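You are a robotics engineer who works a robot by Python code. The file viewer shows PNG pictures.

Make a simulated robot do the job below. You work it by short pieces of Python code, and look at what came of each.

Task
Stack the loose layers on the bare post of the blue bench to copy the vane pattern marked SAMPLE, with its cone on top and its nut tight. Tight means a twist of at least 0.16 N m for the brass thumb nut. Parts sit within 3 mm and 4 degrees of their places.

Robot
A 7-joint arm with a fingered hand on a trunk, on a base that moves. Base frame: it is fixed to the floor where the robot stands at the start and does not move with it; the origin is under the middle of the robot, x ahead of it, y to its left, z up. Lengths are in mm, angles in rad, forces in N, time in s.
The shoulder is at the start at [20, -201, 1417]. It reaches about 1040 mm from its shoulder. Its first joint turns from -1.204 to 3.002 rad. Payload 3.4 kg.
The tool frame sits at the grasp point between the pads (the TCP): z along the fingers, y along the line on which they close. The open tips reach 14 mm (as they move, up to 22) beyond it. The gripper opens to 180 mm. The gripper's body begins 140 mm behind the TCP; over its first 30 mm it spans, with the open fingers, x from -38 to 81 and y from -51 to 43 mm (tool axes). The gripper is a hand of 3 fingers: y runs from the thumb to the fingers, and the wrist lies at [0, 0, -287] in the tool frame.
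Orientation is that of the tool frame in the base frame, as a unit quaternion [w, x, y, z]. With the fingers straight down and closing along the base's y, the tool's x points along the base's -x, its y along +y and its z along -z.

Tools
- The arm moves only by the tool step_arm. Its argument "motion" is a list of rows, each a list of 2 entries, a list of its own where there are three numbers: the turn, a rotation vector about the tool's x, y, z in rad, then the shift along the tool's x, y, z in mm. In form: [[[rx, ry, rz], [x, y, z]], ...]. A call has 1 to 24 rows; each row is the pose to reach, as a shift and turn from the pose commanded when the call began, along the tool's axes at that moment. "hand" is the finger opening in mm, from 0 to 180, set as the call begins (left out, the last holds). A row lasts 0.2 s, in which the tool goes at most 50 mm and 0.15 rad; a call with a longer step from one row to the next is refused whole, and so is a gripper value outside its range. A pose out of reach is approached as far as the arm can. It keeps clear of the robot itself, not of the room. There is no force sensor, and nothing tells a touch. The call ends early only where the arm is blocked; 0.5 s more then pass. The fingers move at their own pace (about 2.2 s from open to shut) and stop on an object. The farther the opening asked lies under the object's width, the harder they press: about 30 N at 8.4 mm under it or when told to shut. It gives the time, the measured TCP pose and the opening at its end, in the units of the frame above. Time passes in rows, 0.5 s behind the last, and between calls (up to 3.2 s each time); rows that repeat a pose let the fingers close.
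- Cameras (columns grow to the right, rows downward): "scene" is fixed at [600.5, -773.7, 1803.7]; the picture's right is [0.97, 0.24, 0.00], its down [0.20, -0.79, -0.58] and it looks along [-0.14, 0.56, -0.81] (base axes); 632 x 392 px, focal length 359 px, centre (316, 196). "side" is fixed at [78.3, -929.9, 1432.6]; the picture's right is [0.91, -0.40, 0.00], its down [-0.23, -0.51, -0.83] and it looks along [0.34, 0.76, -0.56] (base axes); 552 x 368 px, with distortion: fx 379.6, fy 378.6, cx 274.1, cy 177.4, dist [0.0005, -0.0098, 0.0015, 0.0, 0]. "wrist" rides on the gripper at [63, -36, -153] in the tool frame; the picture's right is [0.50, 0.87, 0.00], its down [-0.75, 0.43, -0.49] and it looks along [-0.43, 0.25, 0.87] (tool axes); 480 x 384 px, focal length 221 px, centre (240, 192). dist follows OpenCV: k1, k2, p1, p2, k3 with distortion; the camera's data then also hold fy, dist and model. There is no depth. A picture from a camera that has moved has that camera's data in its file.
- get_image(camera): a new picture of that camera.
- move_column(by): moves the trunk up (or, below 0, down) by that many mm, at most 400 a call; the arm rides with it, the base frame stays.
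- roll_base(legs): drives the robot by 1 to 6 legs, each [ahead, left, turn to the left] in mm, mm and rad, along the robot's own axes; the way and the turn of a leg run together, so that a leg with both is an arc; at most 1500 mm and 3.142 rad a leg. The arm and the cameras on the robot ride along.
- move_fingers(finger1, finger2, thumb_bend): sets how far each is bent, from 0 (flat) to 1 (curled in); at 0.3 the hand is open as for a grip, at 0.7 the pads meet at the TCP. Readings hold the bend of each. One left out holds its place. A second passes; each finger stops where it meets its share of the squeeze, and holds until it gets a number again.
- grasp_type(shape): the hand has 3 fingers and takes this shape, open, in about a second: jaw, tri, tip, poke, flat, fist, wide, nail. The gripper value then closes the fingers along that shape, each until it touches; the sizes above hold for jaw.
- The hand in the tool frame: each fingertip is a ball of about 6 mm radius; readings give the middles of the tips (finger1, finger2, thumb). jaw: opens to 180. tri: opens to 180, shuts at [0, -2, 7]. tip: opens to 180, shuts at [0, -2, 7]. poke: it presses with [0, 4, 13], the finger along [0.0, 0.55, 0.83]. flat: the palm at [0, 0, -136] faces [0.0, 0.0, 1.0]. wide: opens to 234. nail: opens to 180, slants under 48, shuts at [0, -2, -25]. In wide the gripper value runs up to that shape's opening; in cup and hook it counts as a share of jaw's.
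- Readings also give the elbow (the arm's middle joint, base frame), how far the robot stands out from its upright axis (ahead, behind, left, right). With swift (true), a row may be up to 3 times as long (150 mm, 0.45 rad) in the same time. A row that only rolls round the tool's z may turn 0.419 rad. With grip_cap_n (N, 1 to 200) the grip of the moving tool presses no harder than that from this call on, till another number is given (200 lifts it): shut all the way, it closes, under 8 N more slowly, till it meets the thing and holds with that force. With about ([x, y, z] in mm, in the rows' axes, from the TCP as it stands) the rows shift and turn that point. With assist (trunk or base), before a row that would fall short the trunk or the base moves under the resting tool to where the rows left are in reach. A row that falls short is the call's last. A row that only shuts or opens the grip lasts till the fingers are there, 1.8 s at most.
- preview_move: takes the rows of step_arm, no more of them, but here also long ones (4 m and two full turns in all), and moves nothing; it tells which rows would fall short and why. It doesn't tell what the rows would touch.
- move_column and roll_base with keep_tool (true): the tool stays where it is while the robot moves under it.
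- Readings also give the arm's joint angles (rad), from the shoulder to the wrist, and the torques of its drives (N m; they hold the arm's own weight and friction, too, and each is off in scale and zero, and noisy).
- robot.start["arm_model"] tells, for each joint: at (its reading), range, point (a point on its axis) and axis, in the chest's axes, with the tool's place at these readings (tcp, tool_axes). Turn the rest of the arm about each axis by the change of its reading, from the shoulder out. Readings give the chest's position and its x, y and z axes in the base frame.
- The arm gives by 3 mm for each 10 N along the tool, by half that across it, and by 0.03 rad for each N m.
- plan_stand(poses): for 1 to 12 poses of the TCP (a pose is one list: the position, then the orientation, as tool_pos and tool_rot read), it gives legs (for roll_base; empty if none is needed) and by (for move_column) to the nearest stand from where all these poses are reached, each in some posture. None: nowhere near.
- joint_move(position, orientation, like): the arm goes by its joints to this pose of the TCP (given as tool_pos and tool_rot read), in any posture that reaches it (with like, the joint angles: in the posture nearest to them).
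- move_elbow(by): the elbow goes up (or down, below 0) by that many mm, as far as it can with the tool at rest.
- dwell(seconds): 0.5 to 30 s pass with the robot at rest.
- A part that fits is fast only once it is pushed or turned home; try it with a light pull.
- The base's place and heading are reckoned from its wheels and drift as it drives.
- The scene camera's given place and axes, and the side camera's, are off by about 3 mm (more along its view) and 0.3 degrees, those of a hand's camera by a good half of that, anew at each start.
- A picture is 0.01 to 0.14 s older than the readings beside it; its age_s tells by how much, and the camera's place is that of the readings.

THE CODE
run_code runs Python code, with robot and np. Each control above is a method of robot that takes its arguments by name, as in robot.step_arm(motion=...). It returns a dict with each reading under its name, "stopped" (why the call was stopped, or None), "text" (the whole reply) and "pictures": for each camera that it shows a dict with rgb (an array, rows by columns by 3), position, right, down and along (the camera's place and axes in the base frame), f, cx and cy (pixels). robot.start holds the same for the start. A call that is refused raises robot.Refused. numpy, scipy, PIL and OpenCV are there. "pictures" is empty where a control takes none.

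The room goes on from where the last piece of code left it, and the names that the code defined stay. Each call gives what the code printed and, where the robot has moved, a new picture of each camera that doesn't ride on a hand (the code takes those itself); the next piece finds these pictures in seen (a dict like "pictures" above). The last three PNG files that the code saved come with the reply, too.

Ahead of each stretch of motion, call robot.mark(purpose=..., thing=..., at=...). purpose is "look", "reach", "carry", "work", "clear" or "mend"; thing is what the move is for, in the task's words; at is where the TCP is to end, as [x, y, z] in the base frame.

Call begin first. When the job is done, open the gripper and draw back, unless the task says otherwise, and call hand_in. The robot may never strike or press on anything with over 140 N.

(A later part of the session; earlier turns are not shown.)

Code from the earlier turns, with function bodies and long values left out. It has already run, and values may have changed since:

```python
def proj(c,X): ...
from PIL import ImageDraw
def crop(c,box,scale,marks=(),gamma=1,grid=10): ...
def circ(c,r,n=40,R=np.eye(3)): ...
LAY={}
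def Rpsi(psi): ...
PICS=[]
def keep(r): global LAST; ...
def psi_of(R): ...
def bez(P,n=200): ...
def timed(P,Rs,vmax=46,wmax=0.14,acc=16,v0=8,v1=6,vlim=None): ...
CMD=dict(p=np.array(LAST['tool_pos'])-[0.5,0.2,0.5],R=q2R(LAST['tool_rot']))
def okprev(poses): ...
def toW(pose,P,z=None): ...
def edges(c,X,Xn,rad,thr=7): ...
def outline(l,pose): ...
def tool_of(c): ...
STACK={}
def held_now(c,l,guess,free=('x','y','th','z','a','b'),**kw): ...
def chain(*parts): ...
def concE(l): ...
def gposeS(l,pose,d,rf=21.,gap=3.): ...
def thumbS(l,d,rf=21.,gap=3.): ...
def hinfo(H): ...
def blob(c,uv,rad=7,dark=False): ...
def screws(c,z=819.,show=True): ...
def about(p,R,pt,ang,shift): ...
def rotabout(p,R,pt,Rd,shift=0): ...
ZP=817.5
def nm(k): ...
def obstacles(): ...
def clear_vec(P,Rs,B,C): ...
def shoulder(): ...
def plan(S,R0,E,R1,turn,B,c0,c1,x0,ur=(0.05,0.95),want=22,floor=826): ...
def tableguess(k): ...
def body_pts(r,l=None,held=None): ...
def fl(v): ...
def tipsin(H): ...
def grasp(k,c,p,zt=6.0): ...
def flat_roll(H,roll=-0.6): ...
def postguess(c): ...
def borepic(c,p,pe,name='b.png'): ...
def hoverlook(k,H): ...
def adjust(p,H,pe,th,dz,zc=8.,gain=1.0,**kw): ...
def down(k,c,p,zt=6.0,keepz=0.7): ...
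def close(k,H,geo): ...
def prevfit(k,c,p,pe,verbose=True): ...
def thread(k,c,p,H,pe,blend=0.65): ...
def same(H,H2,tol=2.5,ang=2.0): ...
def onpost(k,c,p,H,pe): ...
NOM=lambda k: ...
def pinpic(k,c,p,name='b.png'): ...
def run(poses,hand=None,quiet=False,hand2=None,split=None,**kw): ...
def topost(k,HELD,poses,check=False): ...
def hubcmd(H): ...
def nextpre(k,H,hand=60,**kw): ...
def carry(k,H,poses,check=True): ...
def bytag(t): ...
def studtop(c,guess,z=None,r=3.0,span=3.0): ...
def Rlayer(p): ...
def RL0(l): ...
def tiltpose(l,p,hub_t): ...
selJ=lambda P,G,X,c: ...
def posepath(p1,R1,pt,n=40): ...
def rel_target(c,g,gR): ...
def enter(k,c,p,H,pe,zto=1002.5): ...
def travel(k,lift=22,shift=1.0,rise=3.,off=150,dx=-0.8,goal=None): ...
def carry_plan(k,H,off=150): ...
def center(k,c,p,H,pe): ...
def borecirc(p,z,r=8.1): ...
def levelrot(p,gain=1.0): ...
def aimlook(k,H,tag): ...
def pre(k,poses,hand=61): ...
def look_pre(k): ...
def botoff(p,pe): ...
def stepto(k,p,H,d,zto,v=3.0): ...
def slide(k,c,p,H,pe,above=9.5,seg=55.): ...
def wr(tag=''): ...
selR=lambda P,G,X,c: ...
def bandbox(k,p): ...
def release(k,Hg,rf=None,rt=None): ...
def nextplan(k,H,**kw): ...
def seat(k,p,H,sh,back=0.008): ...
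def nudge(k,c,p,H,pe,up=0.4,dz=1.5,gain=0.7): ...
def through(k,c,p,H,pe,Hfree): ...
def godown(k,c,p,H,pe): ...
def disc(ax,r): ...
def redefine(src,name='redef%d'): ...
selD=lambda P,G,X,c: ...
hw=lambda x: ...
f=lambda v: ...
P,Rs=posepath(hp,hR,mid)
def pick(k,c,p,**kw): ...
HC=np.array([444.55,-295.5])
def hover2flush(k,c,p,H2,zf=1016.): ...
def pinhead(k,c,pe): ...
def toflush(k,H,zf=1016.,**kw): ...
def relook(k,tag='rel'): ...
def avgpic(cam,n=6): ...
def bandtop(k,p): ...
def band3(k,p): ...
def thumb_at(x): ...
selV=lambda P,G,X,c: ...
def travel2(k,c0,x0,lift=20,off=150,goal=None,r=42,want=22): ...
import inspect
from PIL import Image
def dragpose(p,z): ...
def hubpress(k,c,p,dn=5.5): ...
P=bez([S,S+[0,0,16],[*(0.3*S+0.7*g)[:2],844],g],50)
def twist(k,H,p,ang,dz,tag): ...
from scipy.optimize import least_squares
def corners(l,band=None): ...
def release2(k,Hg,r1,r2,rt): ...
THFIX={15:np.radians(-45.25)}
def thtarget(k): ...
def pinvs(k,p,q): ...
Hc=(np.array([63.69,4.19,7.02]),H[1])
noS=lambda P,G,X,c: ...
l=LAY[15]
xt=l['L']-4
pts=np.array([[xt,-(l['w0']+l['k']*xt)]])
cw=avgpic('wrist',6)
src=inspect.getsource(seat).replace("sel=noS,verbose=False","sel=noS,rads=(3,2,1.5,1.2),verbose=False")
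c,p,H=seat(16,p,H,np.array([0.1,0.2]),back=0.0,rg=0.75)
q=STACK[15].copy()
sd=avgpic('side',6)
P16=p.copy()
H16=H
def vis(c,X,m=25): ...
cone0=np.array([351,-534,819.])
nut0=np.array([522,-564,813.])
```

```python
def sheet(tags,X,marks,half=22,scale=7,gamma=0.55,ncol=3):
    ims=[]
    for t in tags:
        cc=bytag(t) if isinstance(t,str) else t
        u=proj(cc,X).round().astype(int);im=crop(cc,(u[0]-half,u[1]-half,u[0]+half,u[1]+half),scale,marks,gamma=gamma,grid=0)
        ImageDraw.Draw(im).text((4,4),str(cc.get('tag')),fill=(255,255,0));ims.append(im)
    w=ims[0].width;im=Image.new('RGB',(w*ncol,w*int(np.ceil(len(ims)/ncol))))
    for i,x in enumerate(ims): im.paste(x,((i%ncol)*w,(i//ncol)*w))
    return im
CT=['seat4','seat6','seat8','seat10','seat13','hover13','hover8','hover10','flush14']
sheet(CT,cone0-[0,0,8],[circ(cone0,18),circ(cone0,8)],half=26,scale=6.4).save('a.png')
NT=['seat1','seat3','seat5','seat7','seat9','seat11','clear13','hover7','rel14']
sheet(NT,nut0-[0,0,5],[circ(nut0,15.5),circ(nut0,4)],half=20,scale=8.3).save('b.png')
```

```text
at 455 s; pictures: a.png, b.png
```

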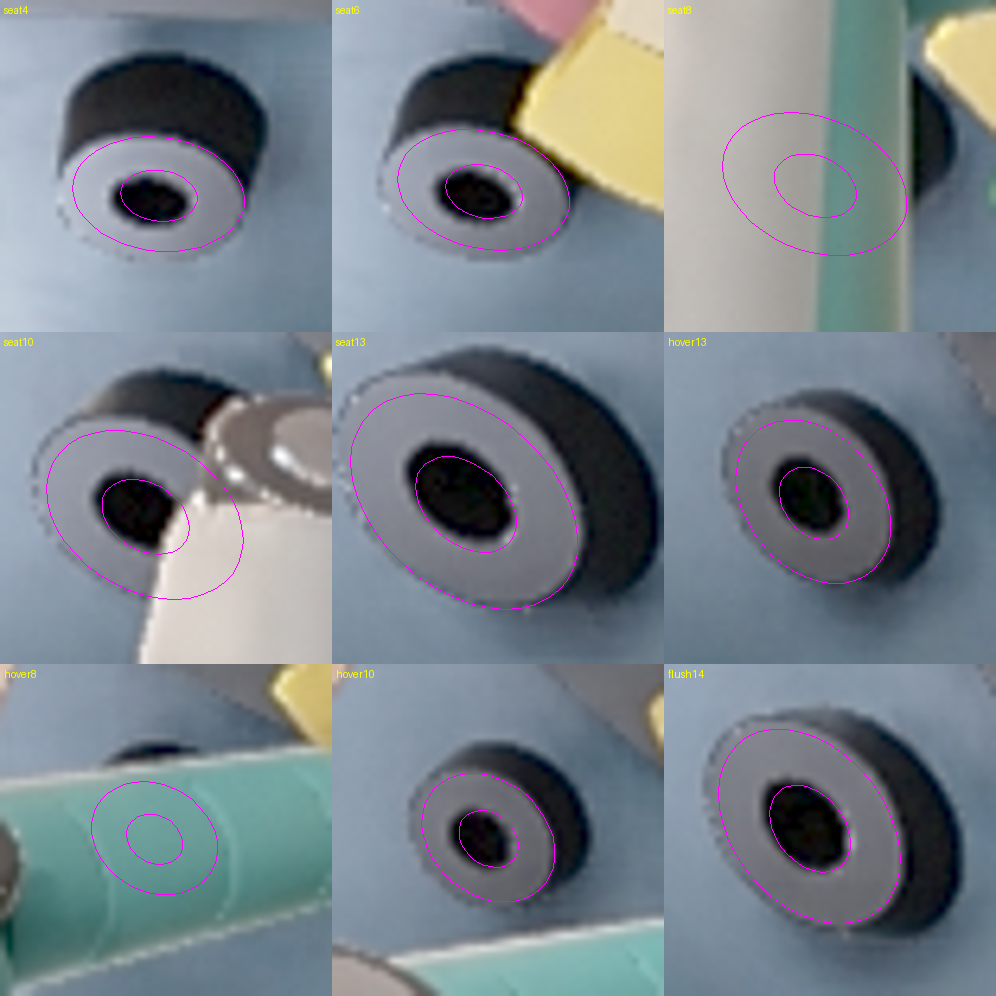

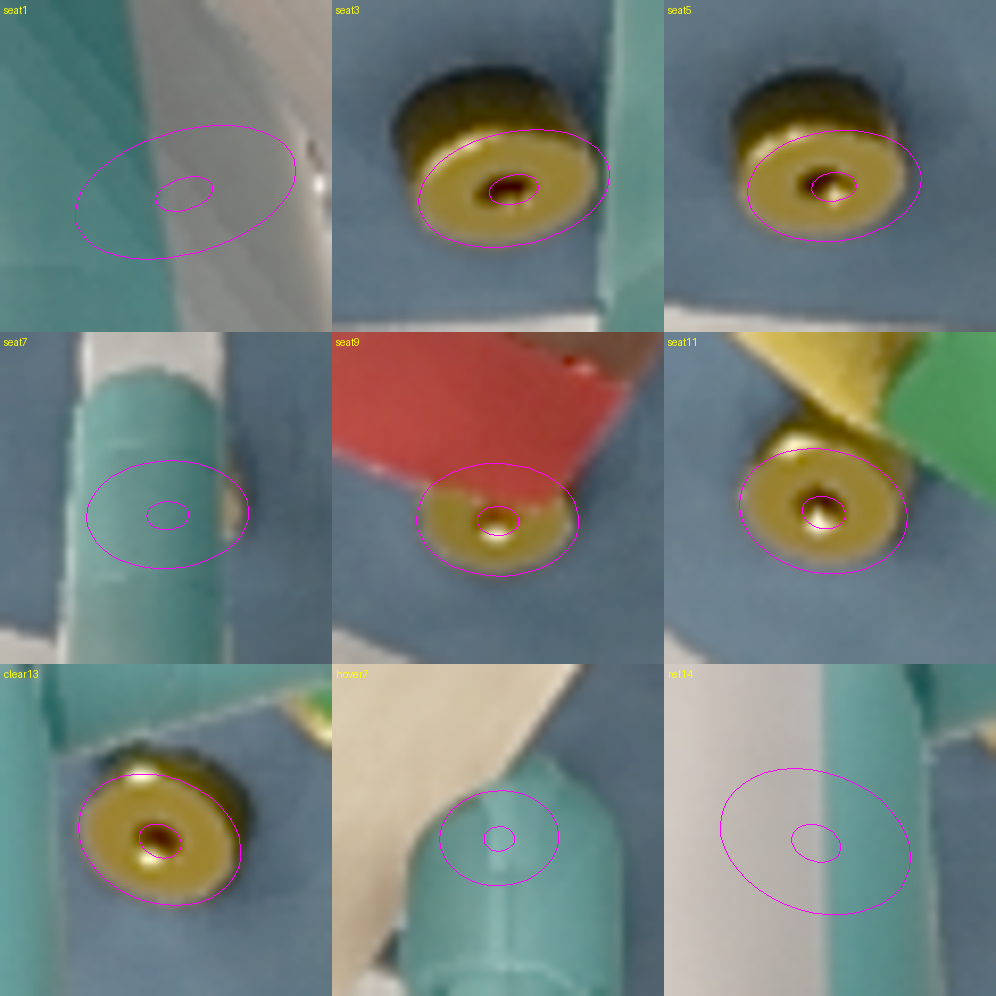

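```python
def ringobs(c,ctr,r,sign,rad,sel=None,n=48,Rm=np.eye(3)):
    a=np.linspace(0,2*np.pi,n,endpoint=False);U=np.c_[np.cos(a),np.sin(a),0*a]@Rm.T;T=np.c_[-np.sin(a),np.cos(a),0*a]@Rm.T
    X=np.array(ctr)+r*U;e,nn,ok,mag=edges(c,X,(X+0.5*sign*U,X+0.5*T),rad,thr=5)
    if sel is not None: ok&=sel(U,c,ctr)
    return U,e,nn,ok
def near(lim): 
    def s(U,c,ctr):
        d=np.array(c['position'])-ctr;d[2]=0;d/=np.linalg.norm(d);return U@d>lim
    return s
def fitrings(cs,v0,rings,free,rads=(3,2,1.5),verbose=True):
    """v: dict; rings: list of (zkey,rkey,sign,sel)"""
    v=dict(v0)
    for rad in rads:
        obs=[(c,zk,rk,*ringobs(c,np.array([v['x'],v['y'],v[zk]]),v[rk],sg,rad,sel)) for c in cs for zk,rk,sg,sel in rings]
        def f(w):
            d=dict(v);d.update(zip(free,w))
            return np.concatenate([((proj(c,np.array([d['x'],d['y'],d[zk]])+d[rk]*U)-e)*nn).sum(1)[ok] for c,zk,rk,U,e,nn,ok in obs])
        r=least_squares(f,[v[k] for k in free],loss='cauchy',f_scale=0.35);v.update(zip(free,r.x))
    if verbose: print({k:round(float(x),2) for k,x in v.items()},'n',len(r.fun),'inl %.2f'%np.mean(abs(r.fun)<0.5))
    return v
cs=[bytag(t) for t in ['seat4','seat3','seat13','hover13','hover10','flush14','hover11','hover12','seat5']]
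CONE=fitrings(cs,dict(x=351,y=-536,zt=819,z0=798.7,rt=19.5,rb=8.2,ro=22),[('zt','rt',1,near(0.1)),('zt','rb',-1,None),('z0','ro',1,near(0.3))],['x','y','zt','rt','rb','ro'])
mk=lambda v:[circ([v['x'],v['y'],v['zt']],v['rt']),circ([v['x'],v['y'],v['zt']],v['rb']),circ([v['x'],v['y'],v['z0']],v['ro'])]
sheet(cs,cone0-[0,0,8],mk(CONE),half=26,scale=6.4).save('a.png')
cs2=[bytag(t) for t in ['seat3','seat5','clear13','seat4','rel13','rel4','rel5','seat11','seat2']]
NUT=fitrings(cs2,dict(x=523,y=-563.5,zt=813,z0=798.7,rt=15,rb=4.5,ro=15),[('zt','rt',1,lambda U,c,ctr:~near(0.0)(U,c,ctr)),('z0','ro',1,near(0.3))],['x','y','zt','rt','ro'])
sheet(cs2,nut0-[0,0,5],mk(NUT),half=20,scale=8.3).save('b.png')
```

```text
{'x': 349.43, 'y': -533.66, 'zt': 820.01, 'z0': 798.7, 'rt': 19.5, 'rb': 8.38, 'ro': 21.91} n 805 inl 0.70
{'x': 520.72, 'y': -564.69, 'zt': 812.69, 'z0': 798.7, 'rt': 14.19, 'rb': 4.5, 'ro': 13.95} n 319 inl 0.73
at 455 s; pictures: a.png, b.png
```

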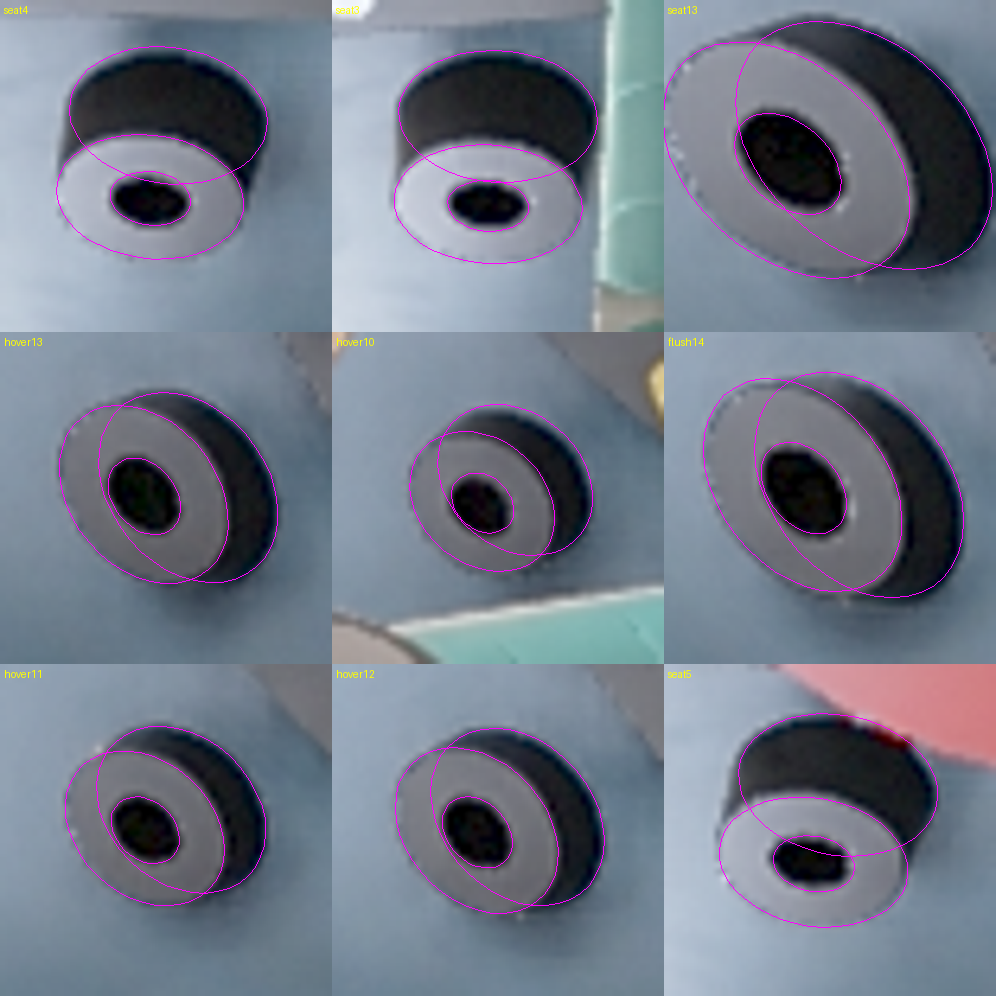

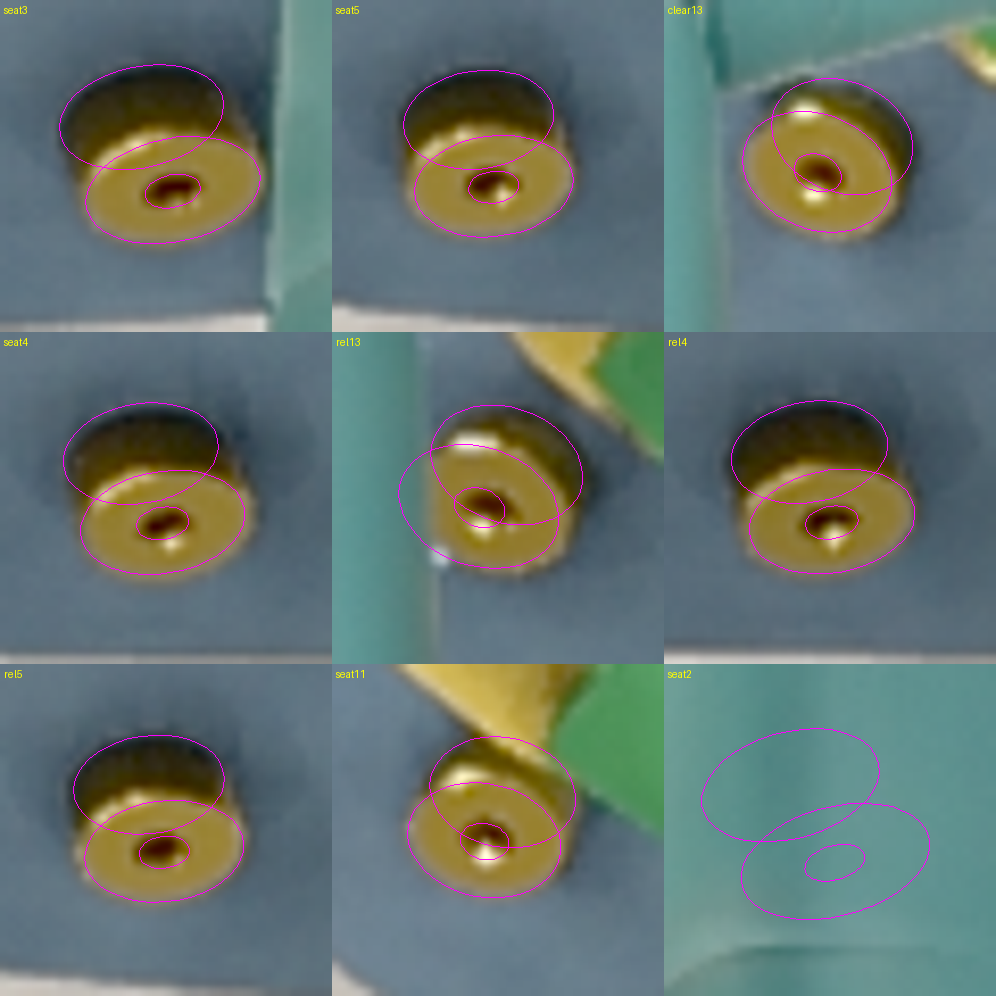

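```python
STACK[16]=P16.copy()
def hand_pts(r):
    pts=[]
    for a in np.radians([30,150,270]):
        u=np.array([np.cos(a),np.sin(a)])
        for rr,z,rad in((r,7,6),(r+7,4,11),(r+15,-4,12),(r+20,-16,7),(r+22,-30,8),(r*0.75+35,-48,8),(r*0.5+46,-65,9),(r*0.4+43,-82,9),(r*0.25+40,-100,9),(35,-135,12)): pts.append([*(rr*u),z,rad])
    pts+=[[0,0,-160,42],[0,0,-200,42],[0,0,-240,48],[66,-38,-158,15],[48,-28,-175,10]]
    return np.array(pts)
def fanpts():
    X=[]
    for k in range(1,17):
        l=LAY[k];L=l['L'];hw=lambda x:l['w0']+l['k']*x
        o=[[x,s*hw(x)] for x in np.arange(25,L-3,6) for s in(1,-1)]+[[L-4*(y/hw(L))**2,y] for y in np.linspace(-hw(L),hw(L),9)]
        for dz in (0,-5,-10,-20): X.append(toW([445,-295.3,NOM(k),ZP+10*k+dz,0,0],np.array(o)))
    for x in np.arange(320,571,4): X.append([[x,-484,z] for z in (817.5,810,802)])
    return np.concatenate(X)
FAN=fanpts()
from scipy.spatial import cKDTree
FT=cKDTree(FAN)
def clr(q,Q,B): 
    X=q+B[:,:3]@Q.T;return (FT.query(X)[0]-abs(B[:,3])).min()
for ps in range(140,215,8):
    Q=Rpsi(np.radians(ps));print(ps,[round(clr(np.array([CONE['x'],CONE['y'],z]),Q,hand_pts(33)),1) for z in (818,830,850,880,910)])
print({k:round(float(LAY[k]['L'])) for k in LAY})
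print(np.degrees(psi_of(CMD['R'])),LAST['joint angles'])
```

```text
140 [np.float64(-5.5), np.float64(3.8), np.float64(20.0), np.float64(41.9), np.float64(52.5)]
148 [np.float64(-3.4), np.float64(5.7), np.float64(20.9), np.float64(48.0), np.float64(53.7)]
156 [np.float64(-0.2), np.float64(7.8), np.float64(22.4), np.float64(45.3), np.float64(47.5)]
164 [np.float64(4.3), np.float64(10.7), np.float64(24.4), np.float64(39.4), np.float64(41.8)]
172 [np.float64(10.2), np.float64(15.3), np.float64(27.0), np.float64(34.1), np.float64(36.8)]
180 [np.float64(14.1), np.float64(18.5), np.float64(24.3), np.float64(29.3), np.float64(32.4)]
188 [np.float64(8.6), np.float64(14.0), np.float64(19.3), np.float64(25.8), np.float64(29.3)]
196 [np.float64(3.8), np.float64(10.4), np.float64(16.7), np.float64(23.3), np.float64(28.0)]
204 [np.float64(-0.2), np.float64(7.8), np.float64(16.1), np.float64(21.2), np.float64(28.6)]
212 [np.float64(-3.4), np.float64(5.7), np.float64(15.2), np.float64(20.5), np.float64(29.9)]
{1: 102, 2: 123, 3: 141, 4: 155, 5: 166, 6: 173, 7: 179, 8: 182, 9: 181, 10: 177, 11: 168, 12: 158, 13: 147, 14: 132, 15: 117, 16: 101}
143.698978518118 [1.581, 2.005, -1.845, 2.166, 1.468, -1.318, -0.44]
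at 455 s; pictures: none, as the robot has not moved
```

```python
src=inspect.getsource(release2).replace("held_now(c,LAY[k],Hg,sel=noS)","held_now(c,LAY[k],Hg,sel=noS,rads=(4,3,2,1.5,1.2))");redefine(src)
c,p,H=release2(16,H16,40,42,30)
def leave(goal,x0,shift=4.0,dx=-3.0,rise=1.5,lift=22,B=None,want=22,off=150,c0=None):
    g,gR=goal;S0_=CMD['p'].copy();R0=CMD['R'];S1=S0_+R0[:,1]*shift+R0[:,0]*dx+[0,0,rise];S=S1+[0,0,lift-rise]
    turn=(psi_of(gR)-psi_of(R0)+np.radians(off))%(2*np.pi)-np.radians(off)
    P,Rs=plan(S,R0,g,gR,turn,body_pts(42) if B is None else B,np.array([0,0,35.])-R0[:,0]*15 if c0 is None else np.array(c0,float),np.array([0,0,60.]),x0,ur=(0.03,0.9),want=want)
    P0=chain(np.linspace(S0_,S1,8),np.linspace(S1,S,15));PP=chain(P0,P);RR=np.r_[[R0]*(len(P0)-1),Rs]
    vl=np.r_[np.full(8,4.5),np.full(len(PP)-8,46.)];print('turn',np.degrees(turn))
    return timed(PP,RR,v0=4,v1=7,acc=16,vlim=vl)
poses=leave((np.array([CONE['x'],CONE['y'],856.]),Rpsi(np.pi)),[[[470,-450,1030],[360,-550,950]],[[420,-420,1060],[340,-540,1000]]])
print(len(poses),okprev(poses))
for q,Q in poses: print(np.round(q),round(np.degrees(psi_of(Q)),1),round(clr(q,Q,hand_pts(42)),1),np.round(clear_vec(q[None],Q[None],body_pts(42),obstacles())[0],1))
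```

```text
fit xy [ 444.73 -295.76] th -39.40 z 978.52 tilt [2.62 1.84] n 74 inl 0.99 bias -0.30 {} {'o': -0.02, 'h': -0.07, 'c': -0.14, 's': 0.05}
RELEASED z-want 1.02 nom-th 1.40 hub [63.37  2.53  5.76] yaw 2.93 pitch(hub low+) 0.38 roll 0.66 [[36.3, 20.7, 6.1], [-37.1, 19.8, 7.3], [0.7, -30.6, 7.7]] [[26.1, 19.5, -0.3], [99.4, 22.4, -1.9], [64.3, -29.9, -2.7]]
len 339 pen 0.4 minclear 20.0 zmax 1020
turn 36.301021481881996
12 True
[ 497. -336.  984.] 143.7 -1.1 [-14.6]
[ 498. -336.  991.] 143.7 2.7 [-7.4]
[ 499. -339. 1012.] 143.7 22.0 [12.9]
[ 484. -368. 1020.] 145.5 30.1 [15.9]
[ 460. -403. 1012.] 151.5 31.4 [24.6]
[ 437. -436.  999.] 157.7 36.2 [31.8]
[ 413. -468.  982.] 163.9 36.7 [33.7]
[ 391. -497.  960.] 170.1 30.4 [29.]
[ 369. -521.  931.] 176.3 24.3 [22.1]
[ 354. -533.  896.] 179.9 20.6 [22.6]
[ 350. -534.  869.] 180.0 21.3 [19.5]
[ 349. -534.  856.] 180.0 20.1 [15.8]
at 456 s; pictures: scene, side, b.png, a.png, c.png
```

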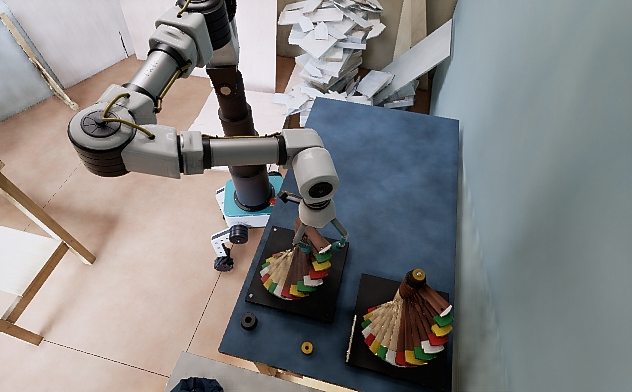

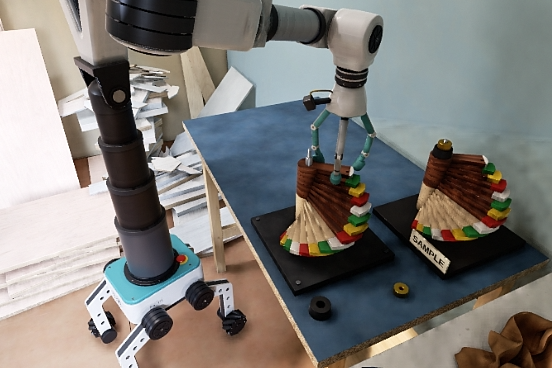

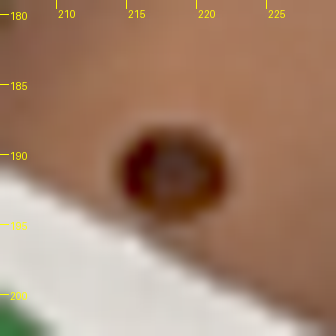

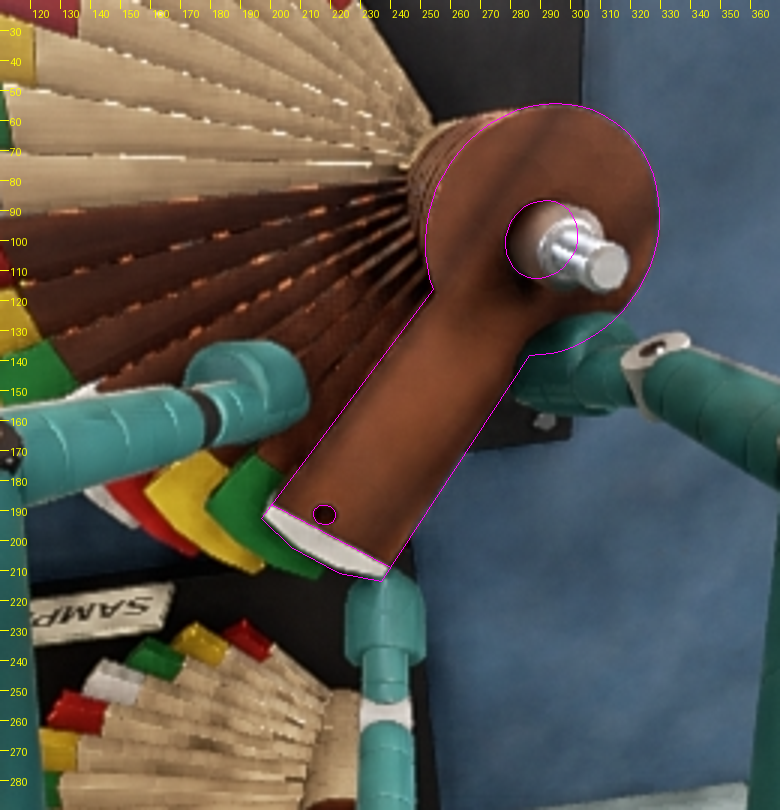

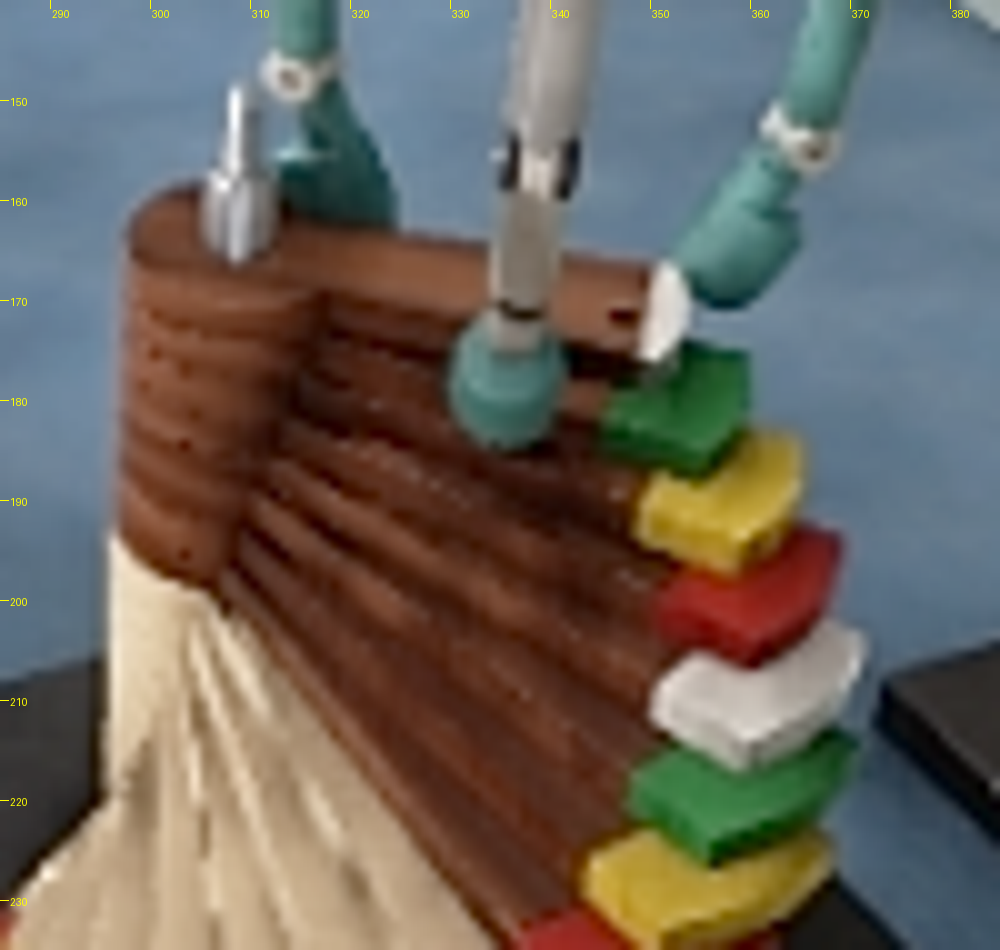

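```python
robot.mark(purpose='reach',thing='cone',at=fl([CONE['x'],CONE['y'],819]))
run(poses,hand2=54,split=5)
c=wr('precone')
CONE=fitrings([c],CONE,[('zt','rt',1,None),('zt','rb',-1,None),('z0','ro',1,near(0.4))],['x','y','zt','rb','ro'],rads=(5,3,2,1.5))
t,R=tool_of(c);print('in tool',R.T@(np.array([CONE['x'],CONE['y'],CONE['zt']])-t),t-CMD['p'])
crop(c,(160,70,320,230),6,mk(CONE),gamma=0.55).save('a.png')
sd=avgpic('side',6);crop(sd,(270,135,385,335),5,[],gamma=0.7).save('c.png')
```

```text
elbow [94.5, -426.9, 1360.1] tcp [458.1, -400.6, 1011.4]
  elbow [48.0, -417.5, 1337.3] tcp [348.9, -531.3, 856.0]
t 460.7 pos [ 348.9 -531.3  856. ] err [-0.53  2.36  0.  ] psi 180.0 roterr(deg) [-0.11  0.    0.  ] w 53.6
   tips [[29.2, 16.4, 7.3], [-28.7, 16.0, 7.0], [-0.7, -33.1, 6.6]] q [1.635, 2.232, -2.196, 1.801, 1.37, -1.021, -1.599] tq [-6.59, -0.97, 8.54, 0.58, -0.84, 0.02, 0.01]
{'x': 348.87, 'y': -534.68, 'zt': 821.68, 'z0': 798.7, 'rt': 19.5, 'rb': 8.6, 'ro': 21.71} n 114 inl 0.88
in tool [ 0.17 -2.54 33.67] [-0.35  1.61 -0.66]
at 461 s; pictures: scene, side, a.png, c.png
```

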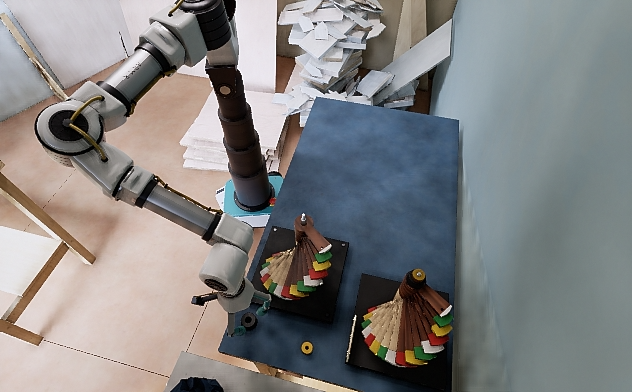

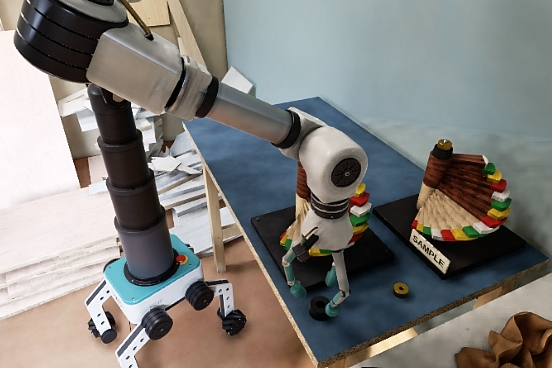

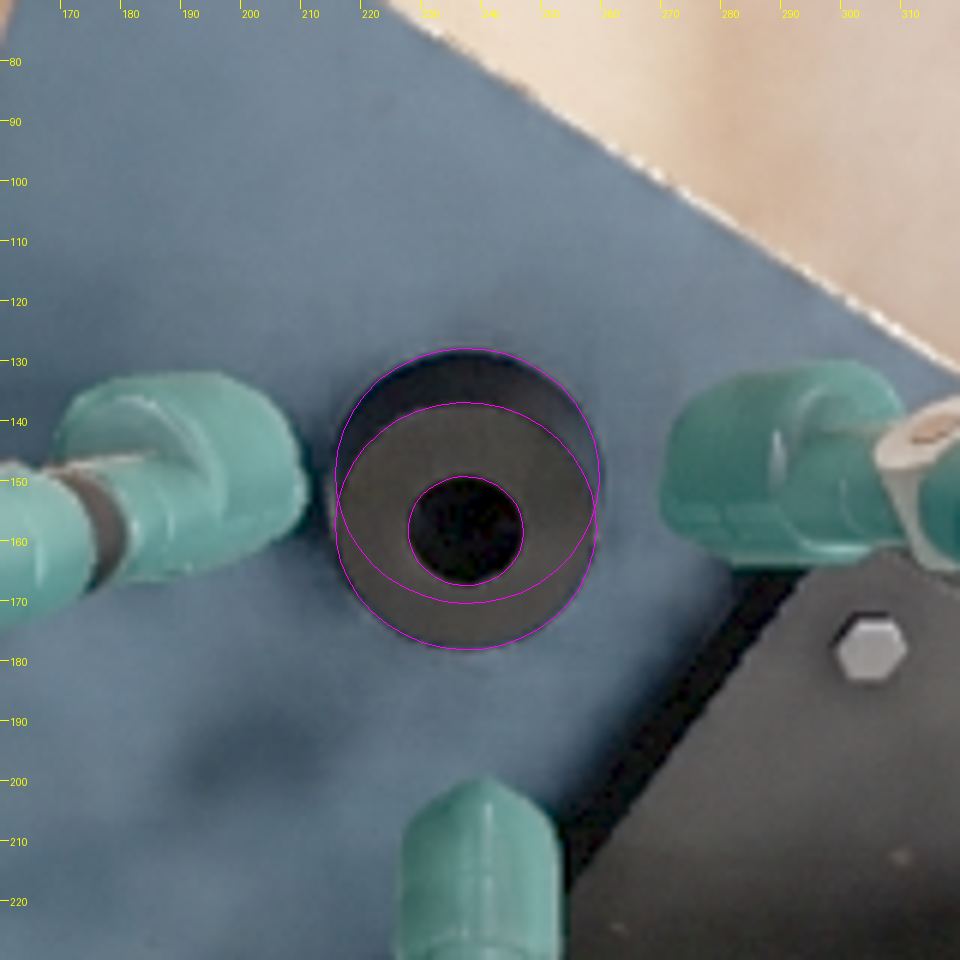

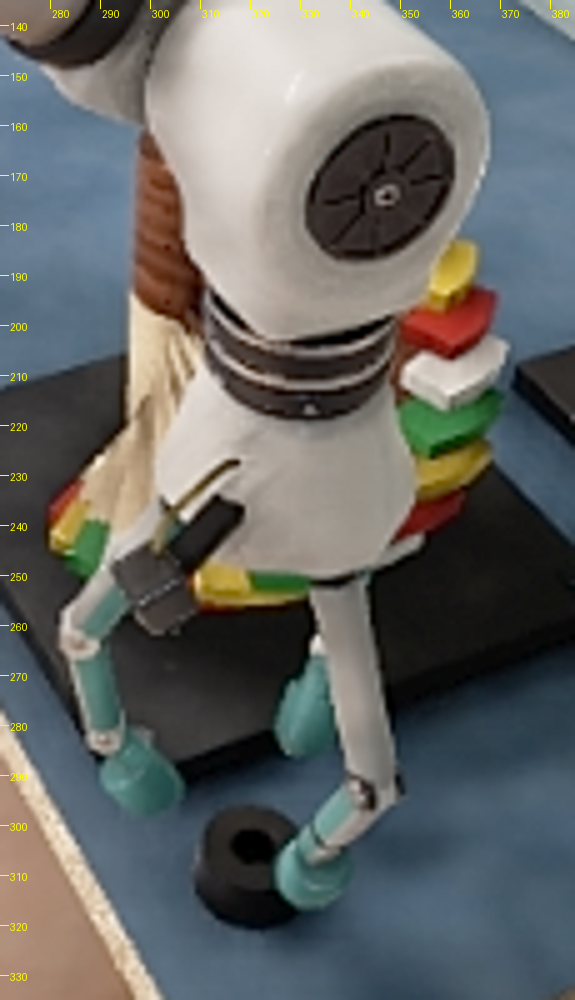

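```python
def descend(c,xy,ztcp,keepz=0.7,vmax=13):
    t,R=tool_of(c);e=t-CMD['p'];q=np.r_[xy,ztcp]-keepz*e;S=CMD['p'].copy()
    P=bez([S,[q[0],q[1],S[2]-8],[q[0],q[1],q[2]+10],q],60)
    run(timed(P,[CMD['R']]*60,vmax=vmax,acc=5,v0=7,v1=3),quiet=True)
def fithold(c,v,rings,free,**kw):
    v=fitrings([c],v,rings,free,**kw);t,R=tool_of(c);h=R.T@(np.array([v['x'],v['y'],v['zt']])-t)
    print('in tool',h,'err',t-CMD['p'],LAST['fingertips'],LAST['width']);return v,h
CR=[('zt','rt',1,None),('zt','rb',-1,None)]
descend(c,[CONE['x'],CONE['y']],818.6)
c=wr('lowcone');CONE,h=fithold(c,CONE,CR,['x','y','zt'],rads=(4,3,2,1.5))
crop(c,(160,90,320,250),6,mk(CONE),gamma=0.55).save('a.png')
assert np.linalg.norm(h[:2])<3 and -6<h[2]<0.5
run([(CMD['p'].copy(),CMD['R'])],hand=36)
c=wr('gripcone');CONE,h=fithold(c,CONE,CR,['x','y','zt'],rads=(5,3,2,1.5))
crop(c,(160,90,320,250),6,mk(CONE),gamma=0.55).save('b.png')
```

```text
{'x': 349.76, 'y': -534.74, 'zt': 820.79, 'z0': 798.7, 'rt': 19.5, 'rb': 8.6, 'ro': 21.71} n 91 inl 0.91
in tool [ 0.17  0.4  -1.4 ] err [0.81 0.66 0.33] [[29.2, 16.4, 7.3], [-28.7, 16.0, 7.0], [-0.7, -33.1, 6.6]] 53.6
t 463.4 pos [ 350.1 -534.9  818.3] err [ 0.99  0.9  -0.76] psi 180.0 roterr(deg) [-0.11  0.    0.  ] w 38.6
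   tips [[21.5, 11.7, 7.2], [-21.4, 11.5, 6.5], [-0.1, -21.6, 6.4]] q [1.691, 2.187, -2.316, 1.728, 1.361, -0.944, -1.602] tq [-6.47, -1.95, 8.34, -0.17, -0.69, -0.1, -0.02]
{'x': 348.77, 'y': -533.45, 'zt': 821.17, 'z0': 798.7, 'rt': 19.5, 'rb': 8.6, 'ro': 21.71} n 78 inl 0.94
in tool [ 1.28  1.63 -1.85] err [0.94 0.72 0.27] [[21.5, 11.7, 7.2], [-21.4, 11.5, 6.5], [-0.1, -21.6, 6.4]] 38.6
at 463 s; pictures: scene, side, a.png, b.png
```

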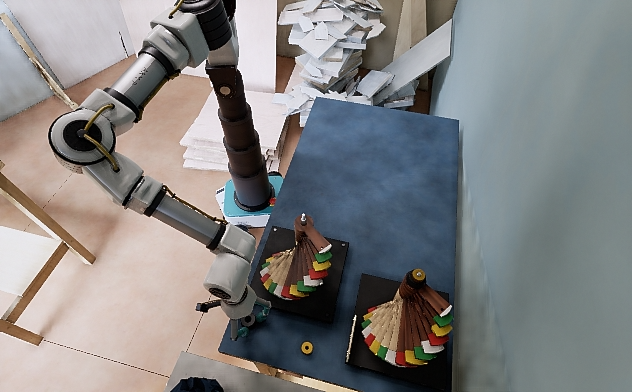

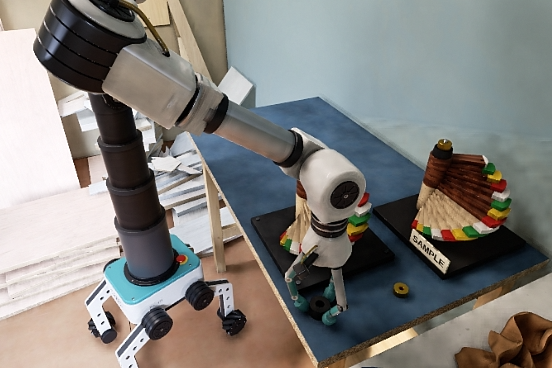

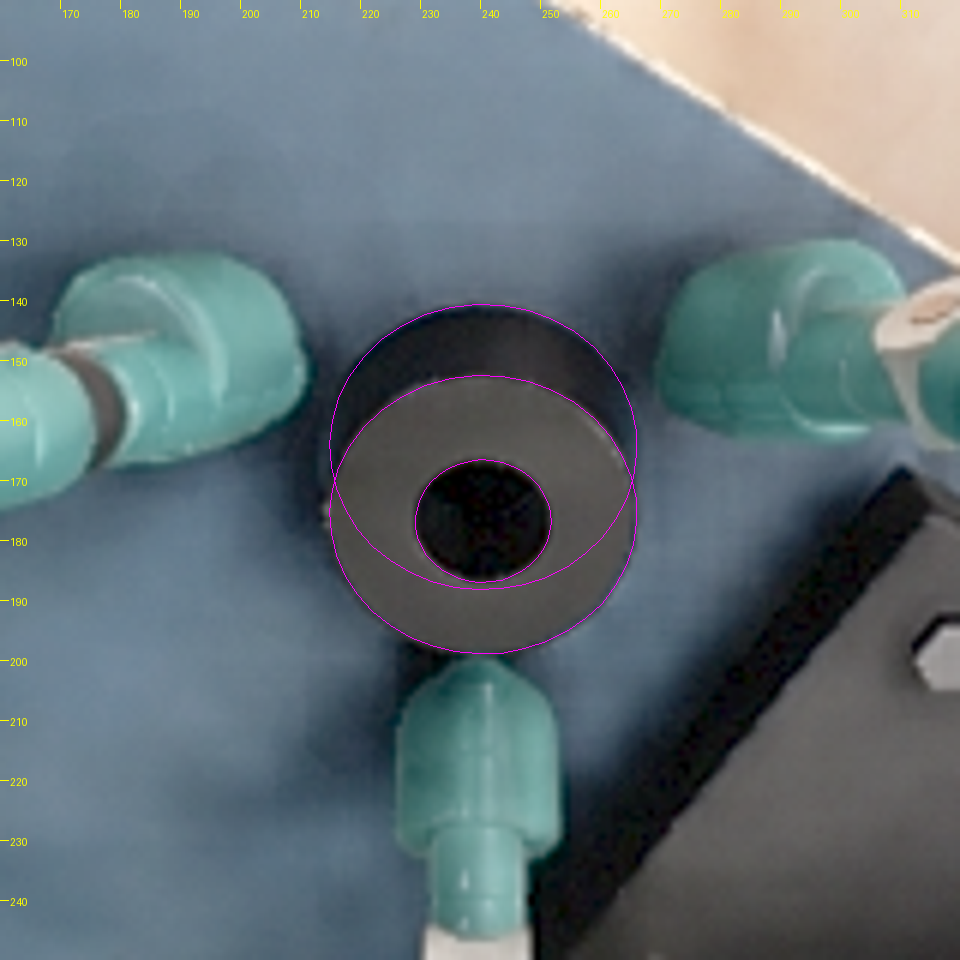

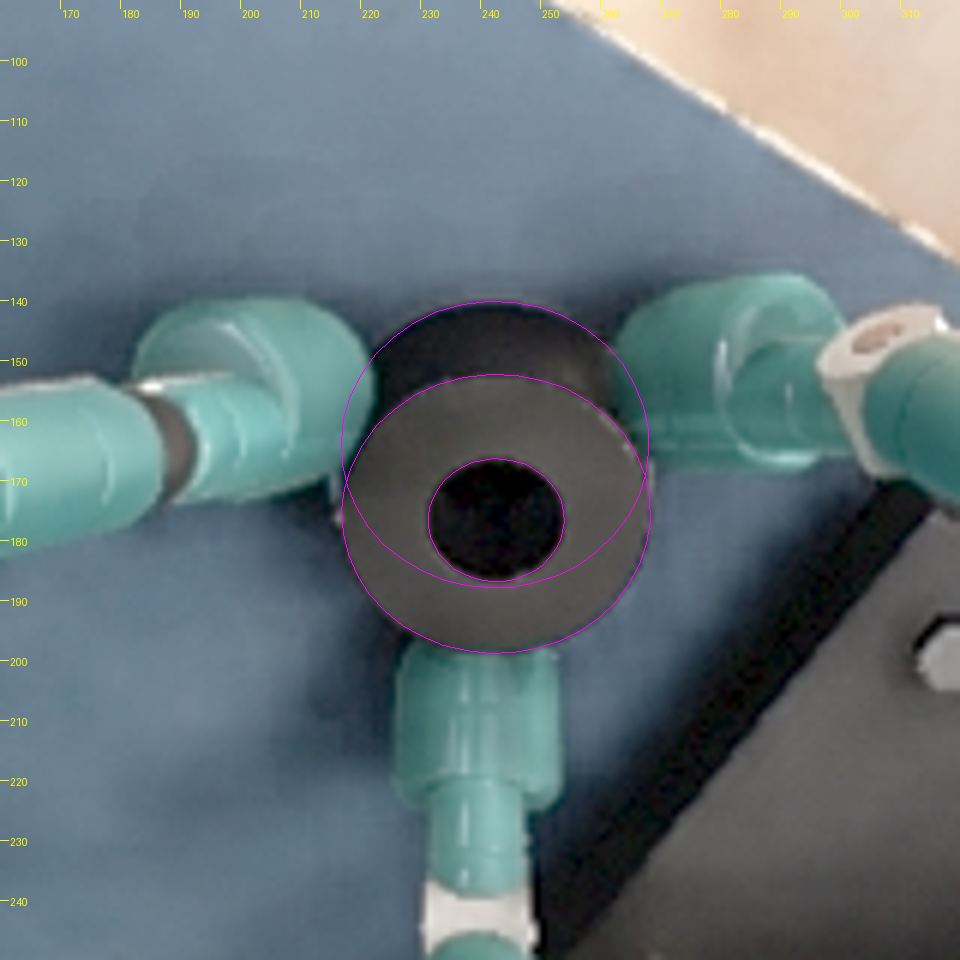

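```python
HCONE=h
def shifted(v,h,c,dz):
    t,R=tool_of(c);w=t+R@h;v=dict(v);v.update(x=w[0],y=w[1],zt=w[2],z0=w[2]-dz);return v
goal=np.r_[HC-(CMD['R']@h)[:2],1050.]
robot.mark(purpose='carry',thing='cone',at=fl([*goal[:2],998]))
run([(CMD['p']+[0,0,z],CMD['R']) for z in (3,10,24)],quiet=True)
c=wr('liftcone');CONE,h=fithold(c,shifted(CONE,HCONE,c,22),CR,['x','y','zt'],rads=(4,3,2,1.5))
crop(c,(160,90,320,250),6,mk(shifted(CONE,h,c,22)),gamma=0.55).save('a.png')
assert np.linalg.norm(h-HCONE)<2.0
HCONE=h
Bc=np.r_[body_pts(26),[[0,0,2,-22],[0,0,14,-23]]]
P,Rs=plan(CMD['p'].copy(),CMD['R'],goal,CMD['R'],0.,Bc,np.array([0,0,60.]),np.array([0,0,25.]),[[[350,-530,1000],[430,-330,1090]]],want=20,floor=815)
poses=timed(P,Rs,v0=9,v1=6,acc=12);print(len(poses),okprev(poses))
for q,Q in poses: print(np.round(q),round(clr(q,Q,np.r_[hand_pts(24),[[0,0,9,25]]]),1),np.round(clear_vec(q[None],Q[None],Bc,obstacles())[0],1))
```

```text
{'x': 348.42, 'y': -533.21, 'zt': 845.6, 'z0': 821.47, 'rt': 19.5, 'rb': 8.6, 'ro': 21.71} n 80 inl 0.79
in tool [ 2.61  0.75 -3.98] err [ 1.93  1.84 -1.44] [[21.5, 11.7, 7.2], [-21.4, 11.5, 6.5], [0.1, -23.0, 5.8]] 38.3
Traceback (most recent call last):
  File "code193", line 9, in <module>
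    assert np.linalg.norm(h-HCONE)<2.0
           ^^^^^^^^^^^^^^^^^^^^^^^^^^^
AssertionError
at 465 s; pictures: scene, side, a.png
```

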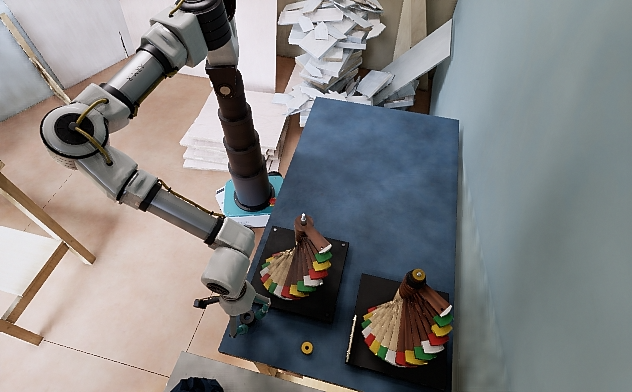

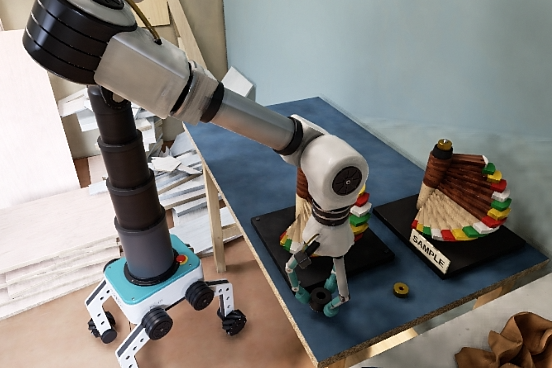

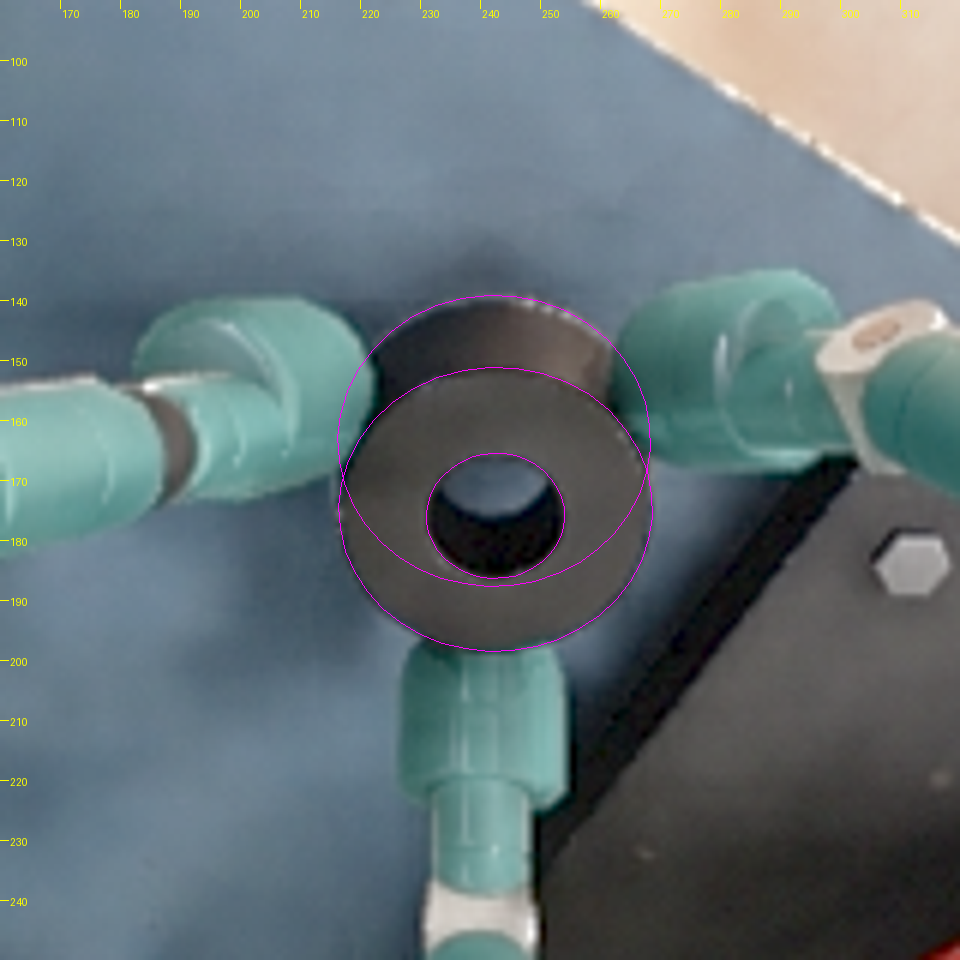

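```python
def conefit(c,h,zt=-1.7,Hc=22.,verbose=True):
    t,R=tool_of(c);w=t+R@np.r_[h[:2],zt];v=dict(CONE);v.update(x=w[0],y=w[1],zt=w[2],z0=w[2]-Hc)
    v=fitrings([c],v,CR,['x','y','rt','rb'],rads=(3,2,1.5),verbose=verbose)
    b=fitrings([c],v,[('z0','ro',1,near(0.72))],['x','y'],rads=(2,1.5),verbose=False)
    b2=fitrings([c],v,[('z0','rb',-1,lambda U,c,ctr:~near(-0.55)(U,c,ctr))],['x','y'],rads=(2,1.5),verbose=False)
    f=lambda d,k:R.T@(np.array([d['x'],d['y'],d[k]])-t)
    if verbose: print('top',f(v,'zt'),'bottom(outer)',f(b,'z0'),'bottom(bore)',f(b2,'z0'))
    return v,f(v,'zt'),f(b,'z0'),f(b2,'z0')
for tg in ('lowcone','gripcone','liftcone'): r_=conefit(bytag(tg),HCONE if tg!='lowcone' else np.array([0.2,0.4]))
v,HCONE,hb,hb2=r_
crop(c,(205,130,280,205),12,mk(v)+[circ([v['x'],v['y'],v['z0']],v['rb'])],gamma=0.55).save('a.png')
goal=np.r_[HC-(CMD['R']@HCONE)[:2],1050.]
Bc=np.r_[body_pts(26),[[0,0,2,-22],[0,0,14,-23]]]
P,Rs=plan(CMD['p'].copy(),CMD['R'],goal,CMD['R'],0.,Bc,np.array([0,0,60.]),np.array([0,0,25.]),[[[350,-530,1000],[430,-330,1090]]],want=20,floor=815)
poses=timed(P,Rs,v0=9,v1=6,acc=12);print(len(poses),okprev(poses))
for q,Q in poses: print(np.round(q),round(clr(q,Q,np.r_[hand_pts(24),[[0,0,9,25]]]),1),np.round(clear_vec(q[None],Q[None],Bc,obstacles())[0],1))
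```

```text
{'x': 349.63, 'y': -534.81, 'zt': 821.09, 'z0': 799.09, 'rt': 19.47, 'rb': 8.57, 'ro': 21.71} n 91 inl 0.91
top [ 0.29  0.33 -1.7 ] bottom(outer) [ 0.06  0.08 20.3 ] bottom(bore) [ 0.11  1.99 20.3 ]
{'x': 348.84, 'y': -533.41, 'zt': 821.02, 'z0': 799.02, 'rt': 19.52, 'rb': 8.61, 'ro': 21.71} n 78 inl 0.94
top [ 1.22  1.67 -1.7 ] bottom(outer) [ 1.13  1.05 20.3 ] bottom(bore) [ 0.19  1.28 20.3 ]
{'x': 349.38, 'y': -532.65, 'zt': 843.32, 'z0': 821.32, 'rt': 19.86, 'rb': 8.69, 'ro': 21.71} n 80 inl 0.80
top [ 1.67  1.31 -1.7 ] bottom(outer) [ 1.    1.13 20.3 ] bottom(bore) [ 0.51  1.73 20.3 ]
len 363 pen 0.2 minclear 19.6 zmax 1060
11 True
[ 350. -534.  857.] 30.7 [16.7]
[ 352. -526.  881.] 28.8 [25.1]
[ 358. -508.  912.] 17.3 [21.7]
[ 368. -483.  947.] 31.3 [30.1]
[ 381. -455.  978.] 52.0 [49.9]
[ 395. -424. 1007.] 69.5 [63.]
[ 410. -390. 1031.] 61.3 [52.1]
[ 425. -355. 1050.] 53.4 [30.9]
[ 437. -325. 1059.] 50.0 [17.9]
[ 444. -304. 1058.] 49.5 [16.8]
[ 446. -297. 1050.] 43.9 [9.]
at 465 s; pictures: scene, side, a.png
```

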